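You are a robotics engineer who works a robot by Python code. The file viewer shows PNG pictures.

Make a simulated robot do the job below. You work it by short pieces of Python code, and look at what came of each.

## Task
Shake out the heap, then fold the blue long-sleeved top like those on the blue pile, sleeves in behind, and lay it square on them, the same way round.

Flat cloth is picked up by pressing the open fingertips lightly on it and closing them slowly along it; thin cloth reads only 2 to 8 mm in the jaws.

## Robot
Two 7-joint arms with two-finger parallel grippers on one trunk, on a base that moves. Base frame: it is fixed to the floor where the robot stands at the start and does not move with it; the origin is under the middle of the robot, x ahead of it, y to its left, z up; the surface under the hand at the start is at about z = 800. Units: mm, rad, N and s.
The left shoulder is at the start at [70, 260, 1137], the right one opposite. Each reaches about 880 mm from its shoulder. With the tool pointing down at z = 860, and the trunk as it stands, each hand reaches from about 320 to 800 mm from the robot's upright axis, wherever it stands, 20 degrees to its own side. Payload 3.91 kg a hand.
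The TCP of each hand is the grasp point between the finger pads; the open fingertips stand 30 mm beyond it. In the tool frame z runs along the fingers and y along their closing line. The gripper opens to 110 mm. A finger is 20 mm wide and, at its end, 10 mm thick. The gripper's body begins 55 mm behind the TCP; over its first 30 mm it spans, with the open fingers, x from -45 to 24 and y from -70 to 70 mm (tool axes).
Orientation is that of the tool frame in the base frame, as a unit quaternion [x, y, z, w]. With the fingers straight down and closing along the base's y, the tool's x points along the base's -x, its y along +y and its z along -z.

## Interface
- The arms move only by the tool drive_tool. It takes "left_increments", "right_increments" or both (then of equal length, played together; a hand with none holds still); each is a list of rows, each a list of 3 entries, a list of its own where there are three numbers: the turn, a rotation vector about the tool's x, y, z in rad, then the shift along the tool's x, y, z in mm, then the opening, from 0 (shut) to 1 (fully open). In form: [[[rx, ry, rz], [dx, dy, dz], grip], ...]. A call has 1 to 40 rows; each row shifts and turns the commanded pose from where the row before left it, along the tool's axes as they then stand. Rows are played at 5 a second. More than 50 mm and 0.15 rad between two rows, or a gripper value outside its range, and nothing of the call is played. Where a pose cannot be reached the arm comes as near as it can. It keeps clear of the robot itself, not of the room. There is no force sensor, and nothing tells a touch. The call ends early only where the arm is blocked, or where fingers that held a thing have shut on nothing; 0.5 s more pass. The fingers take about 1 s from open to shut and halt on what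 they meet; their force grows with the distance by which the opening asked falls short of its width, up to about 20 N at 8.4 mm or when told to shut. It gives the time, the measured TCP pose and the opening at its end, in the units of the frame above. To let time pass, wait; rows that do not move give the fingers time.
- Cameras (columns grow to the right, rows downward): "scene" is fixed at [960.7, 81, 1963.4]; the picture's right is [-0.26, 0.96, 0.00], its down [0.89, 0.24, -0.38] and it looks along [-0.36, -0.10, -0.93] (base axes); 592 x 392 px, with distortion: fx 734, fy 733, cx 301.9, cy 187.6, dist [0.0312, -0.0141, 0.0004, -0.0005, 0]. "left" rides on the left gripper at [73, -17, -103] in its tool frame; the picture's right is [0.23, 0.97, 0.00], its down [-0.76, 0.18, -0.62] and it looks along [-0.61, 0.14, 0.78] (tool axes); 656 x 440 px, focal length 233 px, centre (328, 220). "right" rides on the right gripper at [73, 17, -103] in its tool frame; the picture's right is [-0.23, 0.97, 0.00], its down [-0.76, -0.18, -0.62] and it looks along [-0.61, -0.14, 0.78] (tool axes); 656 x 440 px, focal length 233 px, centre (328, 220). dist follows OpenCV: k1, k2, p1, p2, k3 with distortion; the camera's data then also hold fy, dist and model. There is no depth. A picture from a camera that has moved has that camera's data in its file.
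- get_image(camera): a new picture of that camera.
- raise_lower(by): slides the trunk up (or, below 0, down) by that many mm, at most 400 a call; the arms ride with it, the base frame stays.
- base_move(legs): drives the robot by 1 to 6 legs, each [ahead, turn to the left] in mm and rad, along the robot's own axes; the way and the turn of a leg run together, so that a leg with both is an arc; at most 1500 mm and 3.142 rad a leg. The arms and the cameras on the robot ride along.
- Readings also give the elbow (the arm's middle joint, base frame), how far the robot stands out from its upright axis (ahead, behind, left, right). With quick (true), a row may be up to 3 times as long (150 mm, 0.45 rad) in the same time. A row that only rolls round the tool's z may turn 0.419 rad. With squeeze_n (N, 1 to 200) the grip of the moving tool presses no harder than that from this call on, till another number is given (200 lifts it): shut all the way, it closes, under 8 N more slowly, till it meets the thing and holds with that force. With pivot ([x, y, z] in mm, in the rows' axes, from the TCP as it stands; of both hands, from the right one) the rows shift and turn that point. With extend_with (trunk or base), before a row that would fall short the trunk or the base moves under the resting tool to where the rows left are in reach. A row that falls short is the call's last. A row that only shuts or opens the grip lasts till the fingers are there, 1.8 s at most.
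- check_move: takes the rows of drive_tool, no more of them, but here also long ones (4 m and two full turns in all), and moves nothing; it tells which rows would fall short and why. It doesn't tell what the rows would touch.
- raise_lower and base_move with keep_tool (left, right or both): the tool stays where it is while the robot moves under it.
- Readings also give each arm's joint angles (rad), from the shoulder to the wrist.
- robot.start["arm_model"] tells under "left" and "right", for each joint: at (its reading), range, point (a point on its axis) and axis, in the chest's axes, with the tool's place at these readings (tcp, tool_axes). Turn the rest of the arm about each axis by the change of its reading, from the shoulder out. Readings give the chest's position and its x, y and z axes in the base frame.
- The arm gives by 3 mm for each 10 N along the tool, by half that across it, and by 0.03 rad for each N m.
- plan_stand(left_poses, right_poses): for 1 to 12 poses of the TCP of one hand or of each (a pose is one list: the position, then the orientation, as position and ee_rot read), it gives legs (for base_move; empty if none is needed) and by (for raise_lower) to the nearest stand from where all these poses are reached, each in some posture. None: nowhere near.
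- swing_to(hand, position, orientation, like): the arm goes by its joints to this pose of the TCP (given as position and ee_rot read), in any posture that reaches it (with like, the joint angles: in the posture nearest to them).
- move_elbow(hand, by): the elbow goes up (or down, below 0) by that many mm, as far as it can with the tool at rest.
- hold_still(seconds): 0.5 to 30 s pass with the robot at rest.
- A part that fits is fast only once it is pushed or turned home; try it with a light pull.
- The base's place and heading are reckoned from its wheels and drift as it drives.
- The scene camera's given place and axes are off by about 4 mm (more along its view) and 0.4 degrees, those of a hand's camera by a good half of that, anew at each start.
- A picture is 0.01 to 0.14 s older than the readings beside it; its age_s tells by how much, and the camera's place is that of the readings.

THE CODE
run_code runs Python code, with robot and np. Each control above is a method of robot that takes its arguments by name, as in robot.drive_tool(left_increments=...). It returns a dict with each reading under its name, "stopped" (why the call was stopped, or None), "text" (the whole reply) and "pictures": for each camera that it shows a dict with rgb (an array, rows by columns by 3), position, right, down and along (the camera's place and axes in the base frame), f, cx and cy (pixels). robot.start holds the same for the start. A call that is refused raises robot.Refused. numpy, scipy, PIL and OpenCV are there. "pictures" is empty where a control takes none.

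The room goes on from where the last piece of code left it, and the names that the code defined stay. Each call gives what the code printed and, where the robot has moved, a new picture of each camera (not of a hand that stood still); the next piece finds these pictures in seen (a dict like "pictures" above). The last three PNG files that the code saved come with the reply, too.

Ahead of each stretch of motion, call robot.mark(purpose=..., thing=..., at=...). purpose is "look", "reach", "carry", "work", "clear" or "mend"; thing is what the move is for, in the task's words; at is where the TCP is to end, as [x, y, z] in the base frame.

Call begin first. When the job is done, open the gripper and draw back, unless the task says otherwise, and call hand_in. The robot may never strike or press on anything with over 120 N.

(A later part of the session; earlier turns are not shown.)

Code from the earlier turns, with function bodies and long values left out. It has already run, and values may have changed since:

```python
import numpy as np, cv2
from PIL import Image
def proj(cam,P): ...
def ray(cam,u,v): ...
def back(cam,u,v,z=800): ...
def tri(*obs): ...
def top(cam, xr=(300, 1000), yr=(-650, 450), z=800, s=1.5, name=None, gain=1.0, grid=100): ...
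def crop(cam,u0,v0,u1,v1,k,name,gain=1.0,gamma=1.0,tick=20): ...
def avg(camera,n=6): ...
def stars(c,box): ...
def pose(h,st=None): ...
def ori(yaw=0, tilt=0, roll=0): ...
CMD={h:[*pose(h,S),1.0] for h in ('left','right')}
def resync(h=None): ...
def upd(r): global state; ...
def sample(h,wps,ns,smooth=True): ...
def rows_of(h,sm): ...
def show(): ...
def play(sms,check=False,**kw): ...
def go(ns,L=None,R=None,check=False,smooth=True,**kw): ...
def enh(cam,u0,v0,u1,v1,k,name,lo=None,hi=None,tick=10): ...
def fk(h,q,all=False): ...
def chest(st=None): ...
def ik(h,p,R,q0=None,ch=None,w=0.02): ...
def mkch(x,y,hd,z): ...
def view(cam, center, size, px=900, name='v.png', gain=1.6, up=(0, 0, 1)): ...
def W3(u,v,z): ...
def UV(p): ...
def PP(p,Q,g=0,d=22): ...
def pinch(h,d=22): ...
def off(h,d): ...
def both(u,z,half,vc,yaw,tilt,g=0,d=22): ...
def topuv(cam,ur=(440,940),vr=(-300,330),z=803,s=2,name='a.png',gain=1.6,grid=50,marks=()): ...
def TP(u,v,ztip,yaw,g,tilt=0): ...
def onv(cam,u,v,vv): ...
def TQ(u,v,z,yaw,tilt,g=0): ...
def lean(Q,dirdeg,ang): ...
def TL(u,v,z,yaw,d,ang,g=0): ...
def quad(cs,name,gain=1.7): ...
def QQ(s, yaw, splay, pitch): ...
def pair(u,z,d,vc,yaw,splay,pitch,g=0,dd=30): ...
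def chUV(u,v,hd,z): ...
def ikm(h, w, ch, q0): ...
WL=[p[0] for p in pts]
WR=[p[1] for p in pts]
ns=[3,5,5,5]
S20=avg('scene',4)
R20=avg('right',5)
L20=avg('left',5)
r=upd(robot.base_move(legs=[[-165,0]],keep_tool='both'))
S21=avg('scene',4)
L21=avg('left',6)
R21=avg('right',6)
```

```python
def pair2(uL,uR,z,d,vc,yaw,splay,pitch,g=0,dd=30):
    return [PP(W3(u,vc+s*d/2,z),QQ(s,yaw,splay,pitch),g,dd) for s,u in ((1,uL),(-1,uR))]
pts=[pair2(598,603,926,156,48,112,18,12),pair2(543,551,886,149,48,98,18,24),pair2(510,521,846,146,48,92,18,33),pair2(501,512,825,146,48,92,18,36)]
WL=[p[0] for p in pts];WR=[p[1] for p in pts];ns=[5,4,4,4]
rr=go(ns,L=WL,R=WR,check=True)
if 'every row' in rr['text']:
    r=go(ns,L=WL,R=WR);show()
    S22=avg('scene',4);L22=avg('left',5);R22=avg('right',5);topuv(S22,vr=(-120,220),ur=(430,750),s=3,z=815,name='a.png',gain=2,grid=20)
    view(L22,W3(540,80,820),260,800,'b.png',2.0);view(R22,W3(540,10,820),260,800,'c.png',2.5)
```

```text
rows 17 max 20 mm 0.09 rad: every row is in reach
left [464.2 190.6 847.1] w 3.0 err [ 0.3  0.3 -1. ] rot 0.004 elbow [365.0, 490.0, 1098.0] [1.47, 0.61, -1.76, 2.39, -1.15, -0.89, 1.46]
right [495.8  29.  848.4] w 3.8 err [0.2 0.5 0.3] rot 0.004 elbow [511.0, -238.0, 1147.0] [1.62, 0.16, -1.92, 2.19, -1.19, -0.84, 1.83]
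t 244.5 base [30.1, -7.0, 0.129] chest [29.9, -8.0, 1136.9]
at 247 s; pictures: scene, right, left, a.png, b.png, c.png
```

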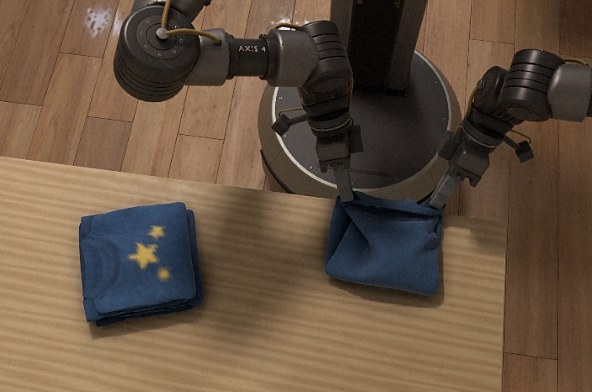

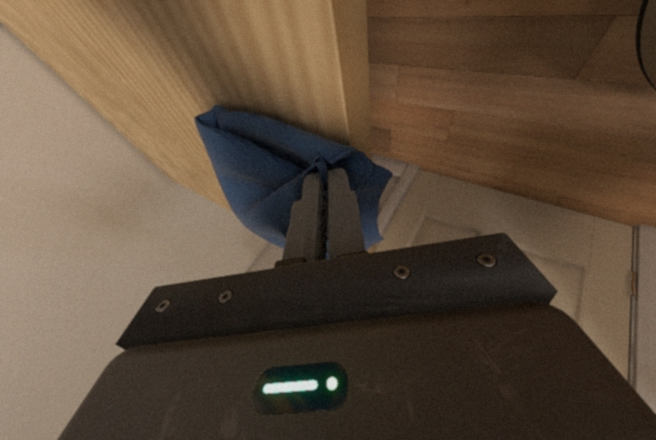

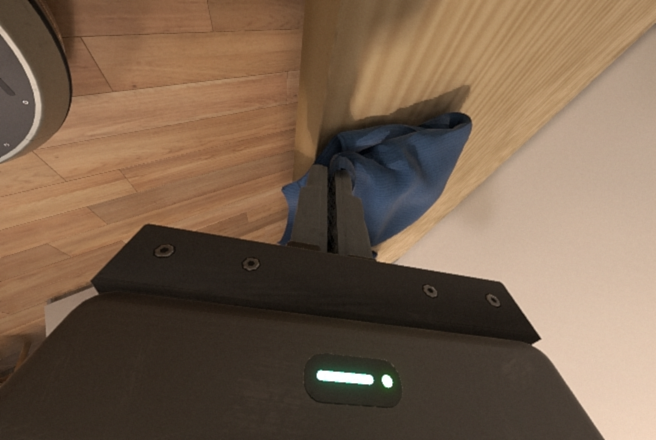

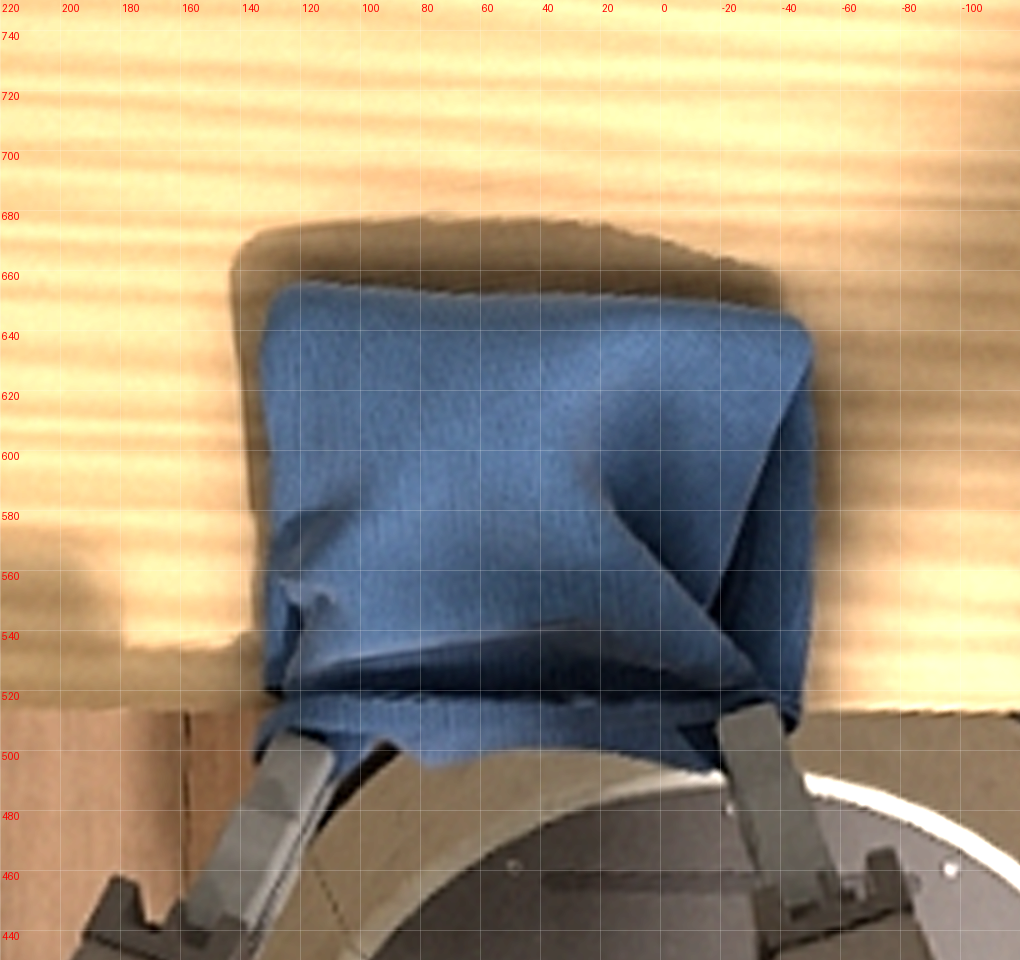

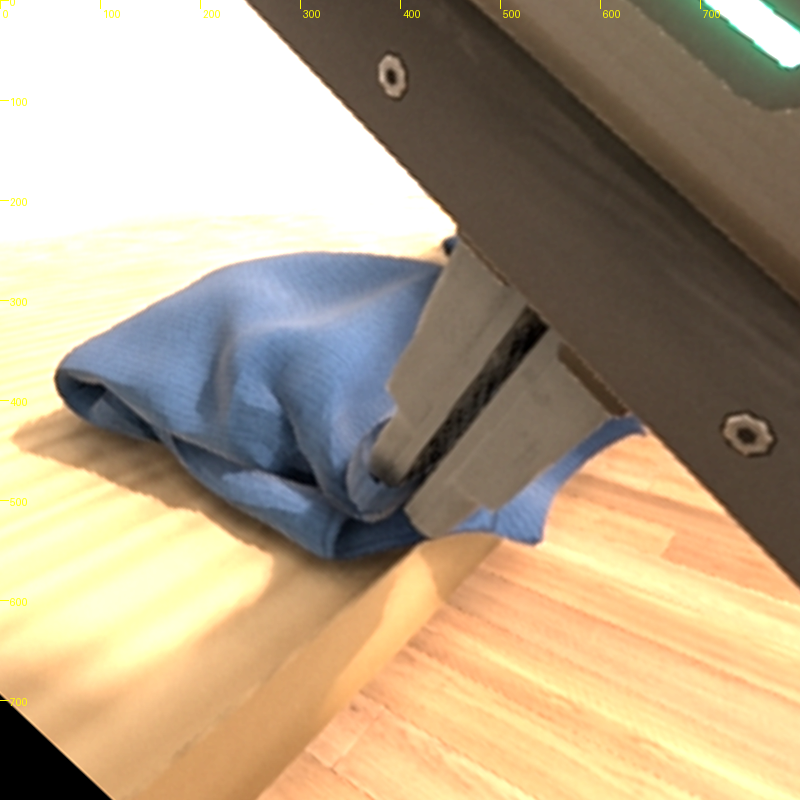

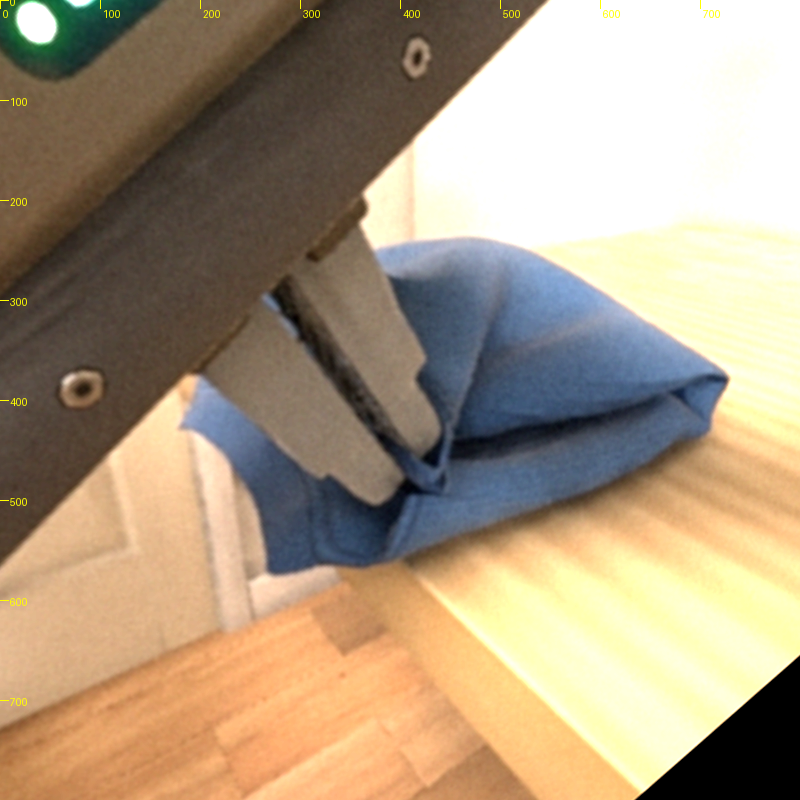

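```python
VL=view(L22,W3(540,80,820),260,800,None,2.0);VR=view(R22,W3(540,10,820),260,800,None,2.5)
for V,p in ((VL,(310,252)),(VL,(230,266)),(VL,(57,375)),(VR,(470,238)),(VR,(727,378))):
    print(p,[UV(onv(V,*p,vv)) for vv in ((130,90,60,30) if V is VL else (-40,0,30,60))])
print(UV(L22['position']),UV(R22['position']))
```

```text
(310, 252) [array([528.5, 130. , 875.6]), array([566.9,  90. , 866.2]), array([595.7,  60. , 859.2]), array([624.5,  30. , 852.1])]
(230, 266) [array([556.2, 130. , 869.4]), array([605.3,  90. , 857.6]), array([642.1,  60. , 848.7]), array([678.9,  30. , 839.9])]
(57, 375) [array([660.6, 130. , 817.4]), array([750.2,  90. , 785.4]), array([817.4,  60. , 761.5]), array([884.5,  30. , 737.6])]
(470, 238) [array([522.7, -40. , 880.1]), array([558. ,  -0. , 871.2]), array([584.4,  30. , 864.5]), array([610.8,  60. , 857.8])]
(727, 378) [array([647.1, -40. , 819.4]), array([734.9,  -0. , 784.8]), array([800.8,  30. , 758.9]), array([866.6,  60. , 733. ])]
[429.4 233.3 899.8] [ 439.3 -134.6  901.1]
at 247 s; pictures: none, as the robot has not moved
```

```python
def rel(h,d,g):  # offset in table axes
    return (CMD[h][0]+W3(*d),CMD[h][1],g)
robot.mark(purpose='clear',thing='hem of the blue top',at=rel('left',(-40,10,40),0)[0].tolist())
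WL=[rel('left',(2,0,2),0.16),rel('left',(-18,5,18),0.16),rel('left',(-35,8,40),0.45)]
WR=[rel('right',(2,0,2),0.16),rel('right',(-18,-5,18),0.16),rel('right',(-42,-8,40),0.45)]
rr=go([3,3,3],L=WL,R=WR,check=True)
if 'every row' in rr['text']:
    r=go([3,3,3],L=WL,R=WR);show()
    S23=avg('scene',4);L23=avg('left',5);R23=avg('right',5);topuv(S23,vr=(-120,220),ur=(430,750),s=3,z=815,name='a.png',gain=2,grid=20)
    VL=view(L23,W3(540,80,820),260,800,'b.png',2.0);VR=view(R23,W3(540,10,820),260,800,'c.png',2.5)
```

```text
rows 9 max 13 mm 0.00 rad: left hand would fall short: row 8, 9 (row 8: joint 4 at its end (1 is at the shoulder); short by 8.0 mm and 0.0 rad; the last pose is in reach with the trunk moved by 50.0 mm; with extend_with the robot looks for a place from which the rows are in reach)
at 247 s; pictures: scene
```

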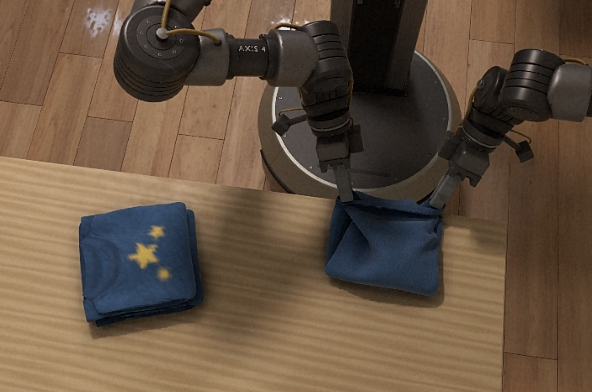

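```python
e=pair2(490,492,872,165,48,92,18,20,0.45)
WL=[rel('left',(2,0,2),0.16),rel('left',(-16,5,17),0.16),e[0]]
WR=[rel('right',(2,0,2),0.16),rel('right',(-18,-5,18),0.16),e[1]]
rr=go([3,3,4],L=WL,R=WR,check=True)
if 'every row' in rr['text']:
    r=go([3,3,4],L=WL,R=WR);show()
    S23=avg('scene',4);L23=avg('left',5);R23=avg('right',5);topuv(S23,vr=(-120,220),ur=(430,750),s=3,z=815,name='a.png',gain=2,grid=20)
    VL=view(L23,W3(560,80,820),260,800,'b.png',2.0);VR=view(R23,W3(560,10,820),260,800,'c.png',2.5)
```

```text
rows 10 max 12 mm 0.09 rad: every row is in reach
left [458.5 199.2 898.5] w 49.8 err [-0.3 -0.1 -0.3] rot 0.003 elbow [356.0, 501.0, 1173.0] [1.7, 0.65, -1.74, 2.35, -1.15, -0.36, 1.55]
right [483.5  18.  899.2] w 49.8 err [-0.4  0.6  0.4] rot 0.004 elbow [504.0, -277.0, 1209.0] [1.78, 0.26, -1.83, 2.2, -1.09, -0.37, 1.8]
t 253.2 base [30.1, -7.0, 0.129] chest [29.8, -7.9, 1137.6]
at 253 s; pictures: scene, right, left, a.png, b.png, c.png
```

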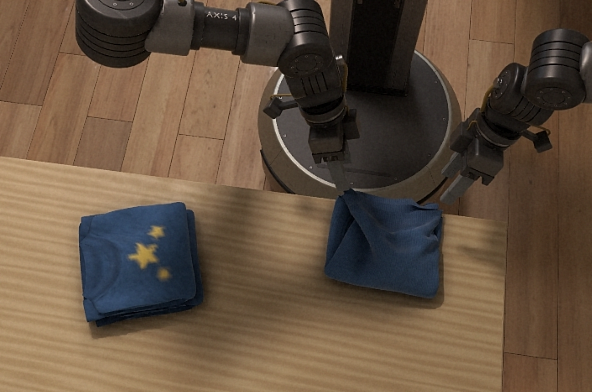

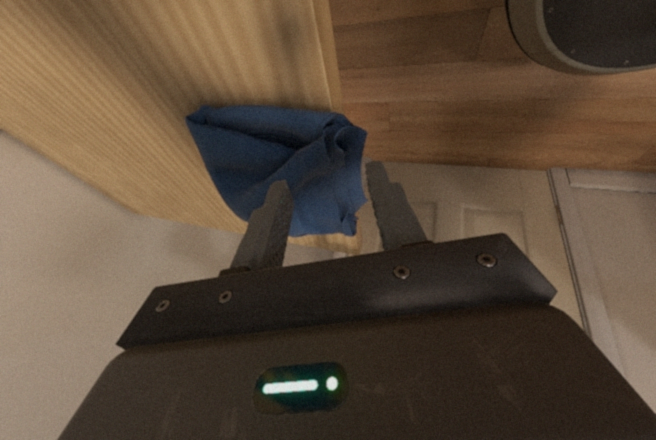

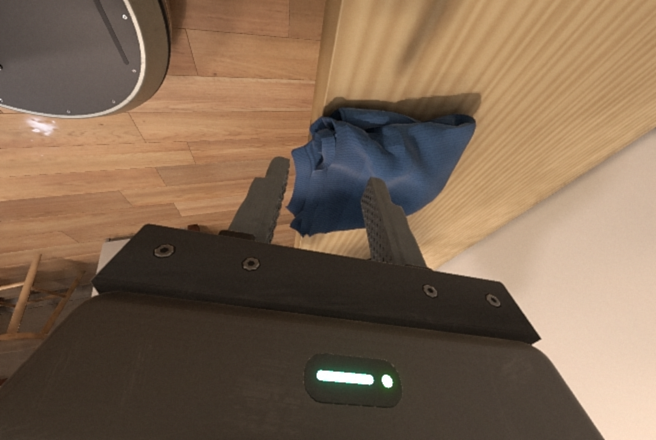

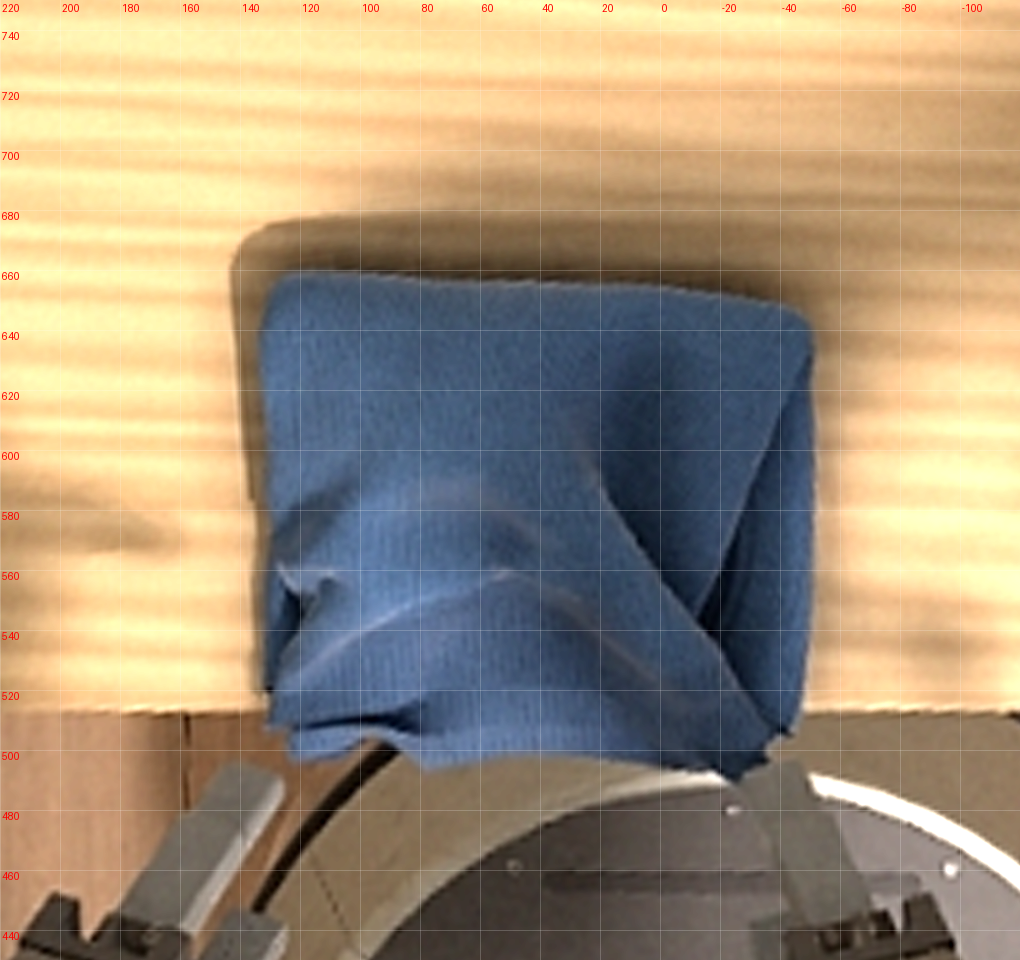

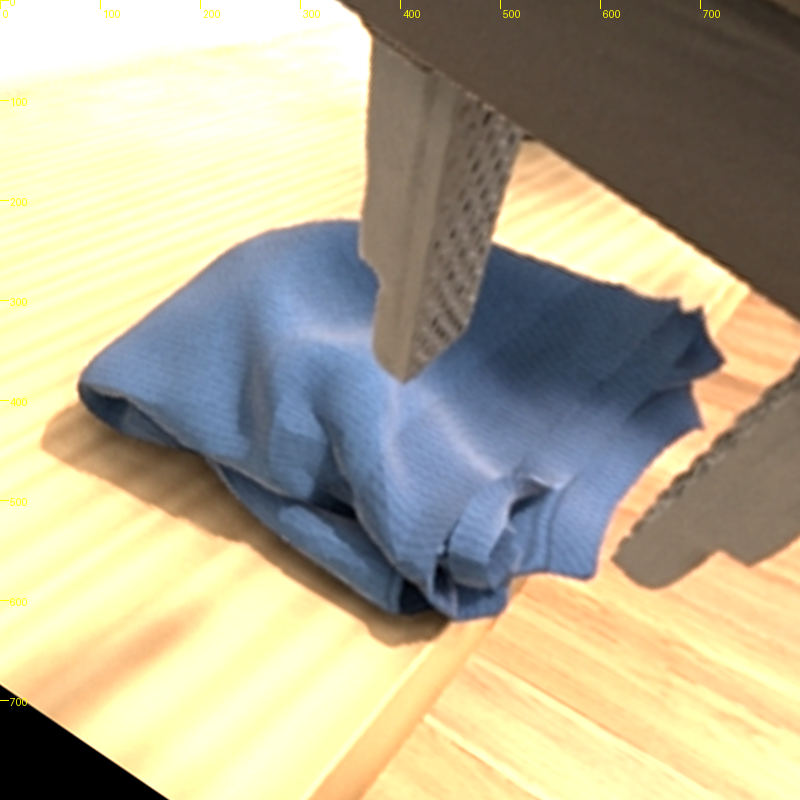

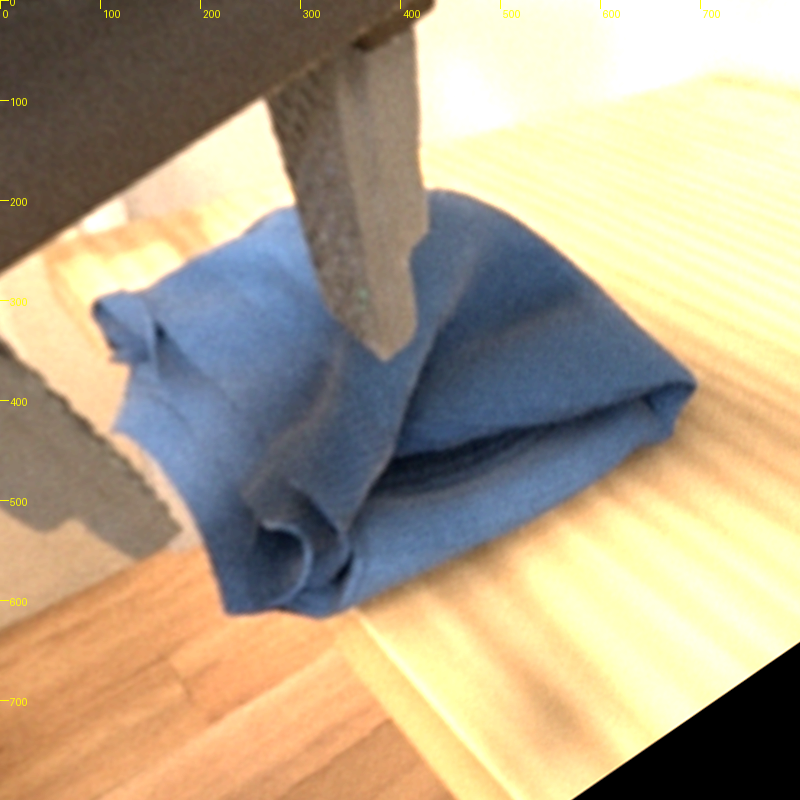

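```python
show()
for V,p in ((VL,(345,220)),(VL,(260,235)),(VR,(440,190)),(VR,(490,203))):
    print(p,[UV(onv(V,*p,vv)) for vv in ((90,60,30,0) if V is VL else (0,30,60,90))])
for n,V,p in (('L neck',VL,(590,577)),('L neck far',VL,(702,428)),('L sh',VL,(390,610)),('R neck',VR,(228,612)),('R neck far',VR,(113,430)),('R sh',VR,(320,616)),('edgeL',VL,(400,700)),('edgeR',VR,(420,670))):
    print(n,UV(back(V,*p,803)))
print(UV(tri((VL,590,577),(VR,113,430))[0]),UV(tri((VL,702,428),(VR,228,612))[0]))
```

```text
left [458.5 199.2 898.5] w 49.8 err [-0.3 -0.1 -0.3] rot 0.003 elbow [356.0, 501.0, 1173.0] [1.7, 0.65, -1.74, 2.35, -1.15, -0.36, 1.55]
right [483.5  18.  899.2] w 49.8 err [-0.4  0.6  0.4] rot 0.004 elbow [504.0, -277.0, 1209.0] [1.78, 0.26, -1.83, 2.2, -1.09, -0.37, 1.8]
t 253.2 base [30.1, -7.0, 0.129] chest [29.8, -7.9, 1137.6]
(345, 220) [array([571.5,  90. , 882.1]), array([597.3,  60. , 865.9]), array([623. ,  30. , 849.7]), array([648.8,  -0. , 833.5])]
(260, 235) [array([606.2,  90. , 868.7]), array([638.8,  60. , 849.9]), array([671.4,  30. , 831.1]), array([704.1,  -0. , 812.3])]
(440, 190) [array([565.6,   0. , 892.1]), array([591.2,  30. , 877. ]), array([616.8,  60. , 861.9]), array([642.4,  90. , 846.9])]
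(490, 203) [array([584.2,   0. , 884. ]), array([613.6,  30. , 867.3]), array([643.1,  60. , 850.5]), array([672.6,  90. , 833.7])]
L neck [482.7  97.2 803. ]
L neck far [480.1  12.5 803. ]
L sh [520.2 138.7 803. ]
R neck [481.4 -18.6 803. ]
R neck far [484.7  74.3 803. ]
R sh [499.9 -34.3 803. ]
edgeL [502.5 158.2 803. ]
edgeR [510.8 -62.6 803. ]
[486.3  87.8 792.8] [484.1  -7.8 788.9]
at 253 s; pictures: none, as the robot has not moved
```

```python
resync()
robot.mark(purpose='work',thing='pat the folded blue top flat',at=W3(620,50,853).tolist())
Qp=QQ(-1,92,15,10)
WR=[PP(W3(570,15,895),Qp,0.25,30),PP(W3(618,50,875),Qp,0.2,30),PP(W3(620,52,823),Qp,0.2,30)]
rr=go([4,4,5],R=WR,check=True)
if 'every row' in rr['text']:
    r=go([4,4,5],R=WR);show()
    La=avg('left',4);Va=view(La,W3(560,80,820),260,700,None,2.0)
    r=go([5],R=[PP(W3(605,35,900),Qp,0.2,30)]);show()
    Lb=avg('left',4);Vb=view(Lb,W3(560,80,820),260,700,None,2.0);V0=view(L23,W3(560,80,820),260,700,None,2.0)
    Image.fromarray(np.hstack([V0['rgb'],Va['rgb'],Vb['rgb']])).save('a.png')
```

```text
rows 13 max 30 mm 0.06 rad: every row is in reach
left [458.3 199.5 898.2] w 49.8 err [-0.2  0.3 -0.3] rot 0.001 elbow [356.0, 501.0, 1173.0] [1.7, 0.65, -1.74, 2.35, -1.15, -0.36, 1.55]
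right [604.5 121.1 852.2] w 21.7 err [ 0.  -0.4  0.7] rot 0.006 elbow [501.0, -171.0, 1165.0] [1.67, -0.02, -1.89, 1.32, -0.99, 0.06, 1.33]
t 256.0 base [30.1, -7.0, 0.129] chest [29.5, -7.9, 1136.7]
left [458.4 199.5 898.1] w 49.8 err [-0.1  0.3 -0.4] rot 0.001 elbow [356.0, 501.0, 1173.0] [1.7, 0.65, -1.74, 2.35, -1.15, -0.36, 1.55]
right [591.4 102.  928.5] w 22.0 err [-0.3 -0.7 -0. ] rot 0.005 elbow [498.0, -198.0, 1220.0] [1.81, 0.05, -1.82, 1.47, -1.08, 0.12, 1.42]
t 258.2 base [30.1, -7.0, 0.129] chest [29.7, -7.9, 1138.0]
at 258 s; pictures: scene, right
```

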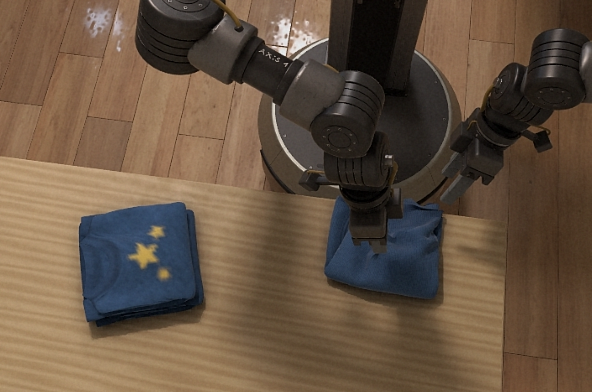

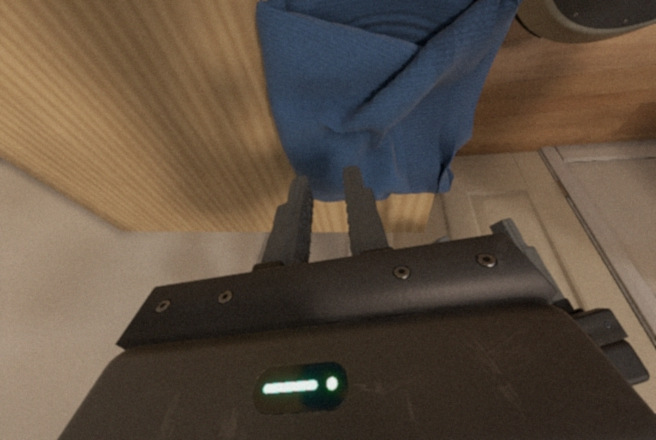

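```python
Image.fromarray(np.hstack([V0['rgb'],Va['rgb'],Vb['rgb']])).resize((1800,600)).save('pat.png')
R24=avg('right',6);S24=avg('scene',6)
crop(Vb,0,0,700,700,1,'b.png',tick=50);view(R24,W3(580,50,820),260,800,'c.png',2.5)
```

```text
at 258 s; pictures: pat.png, b.png, c.png
```

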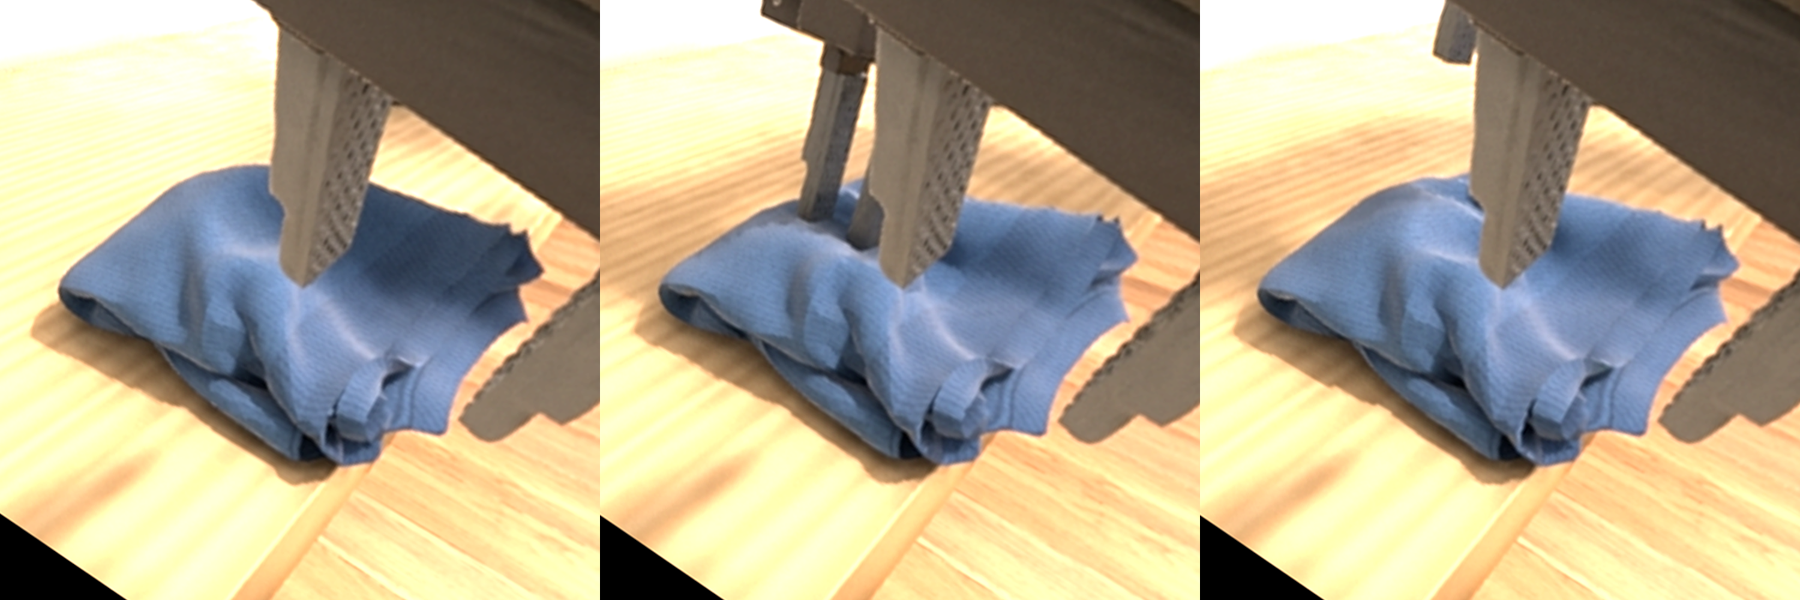

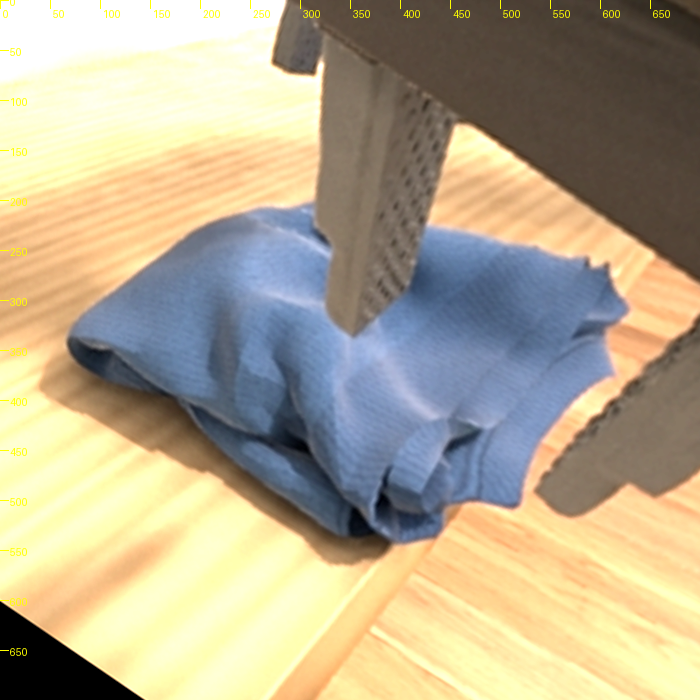

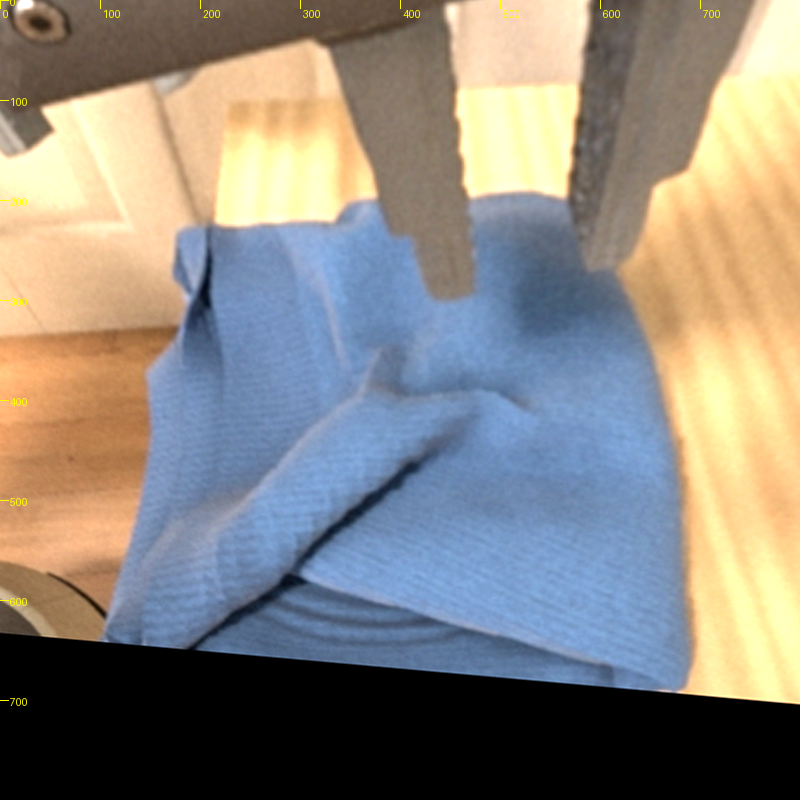

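```python
resync()
robot.mark(purpose='work',thing='pat the folded blue top flat',at=W3(610,110,845).tolist())
def two(u,z,vl,vr,splay,pitch,g): return [PP(W3(u,vl,z),QQ(1,90,splay,pitch),g,30),PP(W3(u,vr,z),QQ(-1,90,splay,pitch),g,30)]
pts=[two(590,885,115,15,26,5,0.42),two(610,862,98,24,30,0,0.42),two(610,820,96,26,30,0,0.42),two(610,820,96,26,30,0,0.42),two(585,880,110,5,28,5,0.5),two(520,885,130,-30,20,20,0.6)]
WL=[p[0] for p in pts];WR=[p[1] for p in pts];ns=[5,3,4,1,4,4]
rr=go(ns,L=WL,R=WR,check=True)
if 'every row' in rr['text']:
    r=go(ns[:4],L=WL[:4],R=WR[:4]);show()
    r=go(ns[4:],L=WL[4:],R=WR[4:]);show()
    S25=avg('scene',4);L25=avg('left',5);R25=avg('right',5);topuv(S25,vr=(-120,220),ur=(430,750),s=3,z=815,name='a.png',gain=2,grid=20)
    VL=view(L25,W3(580,70,820),260,800,'b.png',2.0);VR=view(R25,W3(580,20,820),260,800,'c.png',2.5)
```

```text
rows 21 max 27 mm 0.09 rad: every row is in reach
left [591.5 187.5 846.3] w 46.7 err [0.4 0.4 0.3] rot 0.006 elbow [386.0, 462.0, 1119.0] [1.53, 0.52, -1.72, 1.5, -0.96, 0.26, 1.04]
right [603.9  88.4 846.3] w 46.0 err [0.2 0.5 0.3] rot 0.002 elbow [512.0, -250.0, 1129.0] [1.57, 0.19, -1.8, 1.36, -0.85, 0.23, 1.25]
t 261.2 base [30.1, -7.0, 0.129] chest [29.4, -7.9, 1136.9]
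left [489.1 203.8 911.8] w 66.5 err [0.5 0.3 0.3] rot 0.002 elbow [347.0, 511.0, 1173.0] [1.7, 0.68, -1.7, 2.24, -1.1, -0.27, 1.45]
right [512.4  25.  911.7] w 65.7 err [1.  0.5 0.2] rot 0.004 elbow [504.0, -295.1, 1205.0] [1.78, 0.3, -1.79, 2.1, -1.05, -0.31, 1.7]
t 263.5 base [30.2, -7.0, 0.129] chest [30.0, -7.6, 1135.8]
at 264 s; pictures: scene, right, left, a.png, b.png, c.png
```

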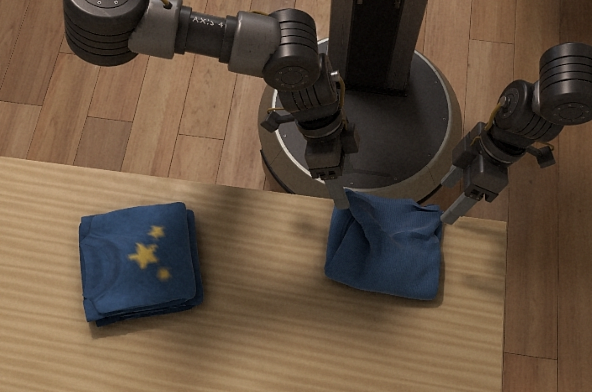

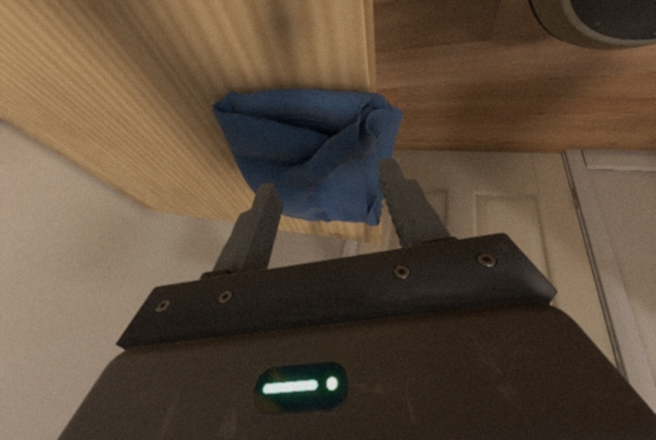

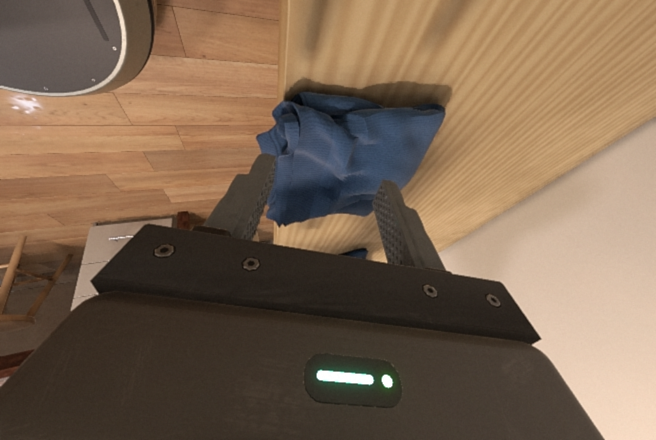

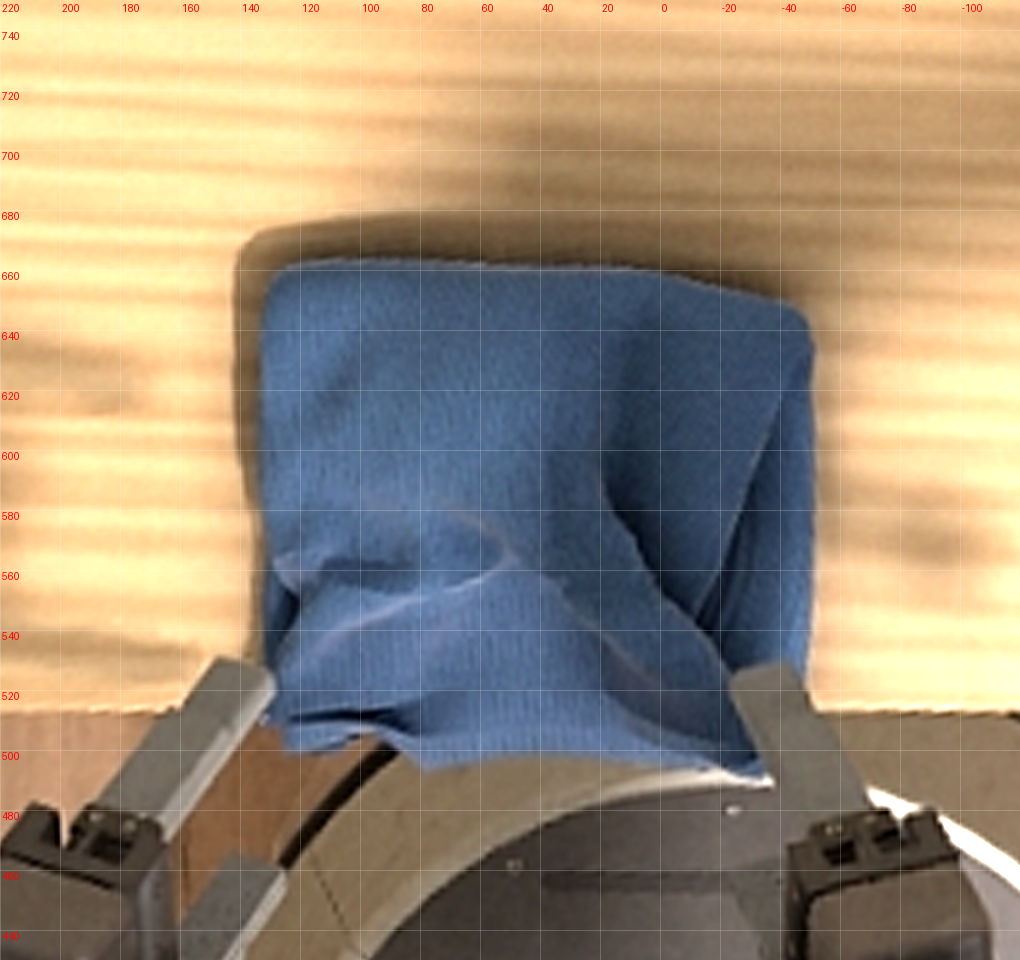

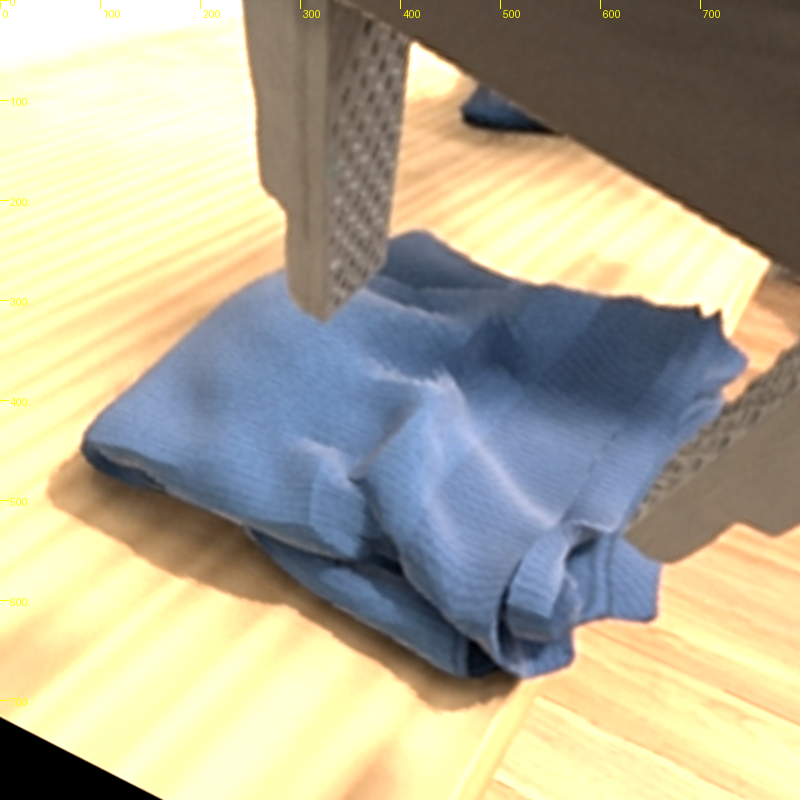

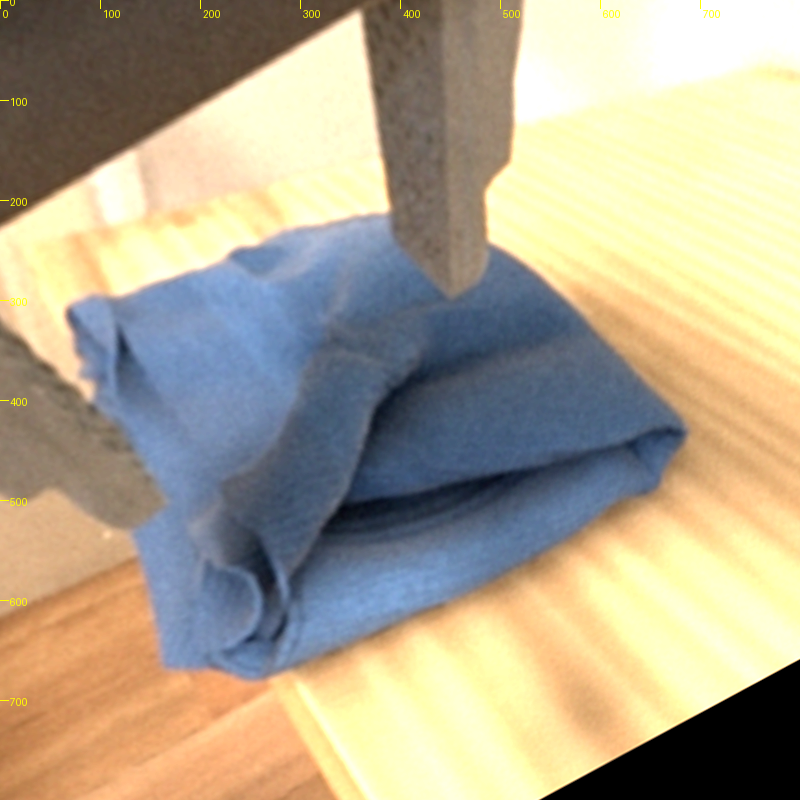

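```python
sp=proj(S25,W3(564,49,815))
p,e=tri((VL,445,375),(S25,*sp));print(UV(p),e,proj(VR,p))
p,e=tri((VL,445,375),(VR,332,335));print(UV(p),e)
for V,p in ((VL,(415,230)),(VL,(280,272)),(VL,(520,283)),(VR,(385,213)),(VR,(510,258)),(VR,(300,228))):
    print(p,[UV(onv(V,*p,vv)) for vv in ((50,20,-10,-40) if V is VL else (40,70,100,125))])
for n,V,p in (('L neck',VL,(657,617)),('L sh',VL,(465,675)),('L hem',VL,(570,665)),('edgeL',VL,(490,745)),('R neck',VR,(163,665)),('R sh',VR,(265,678)),('edgeR',VR,(330,760))):
    print(n,UV(back(V,*p,801)))
```

```text
[570.1  50.5 823.1] [array([11. , -2.6]), array([1.1, 2.1])] [326.6 357.3]
[573.5  55.7 826. ] [array([-5.2, -5.4]), array([-4.9,  5.2])]
(415, 230) [array([587.1,  50. , 869.9]), array([605.,  20., 854.]), array([622.9, -10. , 838.1]), array([640.9, -40. , 822.2])]
(280, 272) [array([643.7,  50. , 839.9]), array([670.3,  20. , 819.4]), array([697. , -10. , 798.9]), array([723.6, -40. , 778.3])]
(520, 283) [array([550.8,  50. , 861.9]), array([563.1,  20. , 844.8]), array([575.5, -10. , 827.6]), array([587.8, -40. , 810.5])]
(385, 213) [array([588. ,  40. , 875.3]), array([607.2,  70. , 859.2]), array([626.5, 100. , 843.2]), array([642.5, 125. , 829.8])]
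(510, 258) [array([640.7,  40. , 844.9]), array([668.6,  70. , 823.9]), array([696.5, 100. , 802.8]), array([719.7, 125. , 785.3])]
(300, 228) [array([559.3,  40. , 878. ]), array([573.8,  70. , 862.3]), array([588.3, 100. , 846.7]), array([600.4, 125. , 833.7])]
L neck [484.   94.2 801. ]
L sh [519. 137. 801.]
L hem [497.9 120.4 801. ]
edgeL [505.4 150.2 801. ]
R neck [483.  -16.9 801. ]
R sh [502.8 -34.6 801. ]
edgeR [506.  -61.7 801. ]
at 264 s; pictures: none, as the robot has not moved
```

```python
resync()
def UP(s,u,v,z,w,pitch=35,splay=20,g=None):
    n=W3(np.cos(np.radians(pitch)),0,np.sin(np.radians(pitch)))
    return PP(W3(u,v,z)-n*w/2,QQ(s,90,splay,pitch),w/110 if g is None else g,30)
robot.mark(purpose='reach',thing='collar edge of the folded blue top',at=UP(1,515,110,811,66)[0].tolist())
WL=[UP(1,533,112,850,66),UP(1,533,111,811,66),UP(1,516,111,811,66)]
WR=[UP(-1,523,-17,850,66),UP(-1,523,-16,811,66),UP(-1,516,-16,811,66)]
ns=[5,4,4]
rr=go(ns,L=WL,R=WR,check=True)
if 'every row' in rr['text']:
    r=go(ns[:2],L=WL[:2],R=WR[:2]);show()
    La=avg('left',3);Ra=avg('right',3)
    r=go(ns[2:],L=WL[2:],R=WR[2:]);show()
    Lb=avg('left',3);Rb=avg('right',3);quad([La,Ra,Lb,Rb],'a.png',2)
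    S26=avg('scene',4);topuv(S26,vr=(-120,220),ur=(430,750),s=2.5,z=815,name='b.png',gain=2,grid=20)
```

```text
rows 13 max 16 mm 0.07 rad: every row is in reach
left [470.9 182.5 815.7] w 66.9 err [0.3 0.4 0.5] rot 0.005 elbow [349.0, 501.0, 1063.0] [1.35, 0.65, -1.75, 2.3, -0.95, -0.9, 1.22]
right [478.9  34.  814.9] w 65.7 err [-0.4 -0.5 -0.3] rot 0.007 elbow [511.0, -235.0, 1120.0] [1.56, 0.14, -1.99, 2.17, -1.08, -0.92, 1.79]
t 265.6 base [30.1, -7.0, 0.129] chest [29.7, -7.9, 1137.4]
left [453.7 180.  815.3] w 66.9 err [-0.   0.   0.1] rot 0.003 elbow [354.0, 496.0, 1067.0] [1.37, 0.63, -1.8, 2.35, -0.97, -0.95, 1.3]
right [472.1  32.9 814.8] w 65.7 err [-0.2 -0.7 -0.4] rot 0.006 elbow [510.0, -229.0, 1121.0] [1.56, 0.13, -2.0, 2.19, -1.1, -0.93, 1.84]
t 266.8 base [30.1, -7.0, 0.129] chest [29.7, -7.9, 1137.8]
at 267 s; pictures: scene, right, left, a.png, b.png
```

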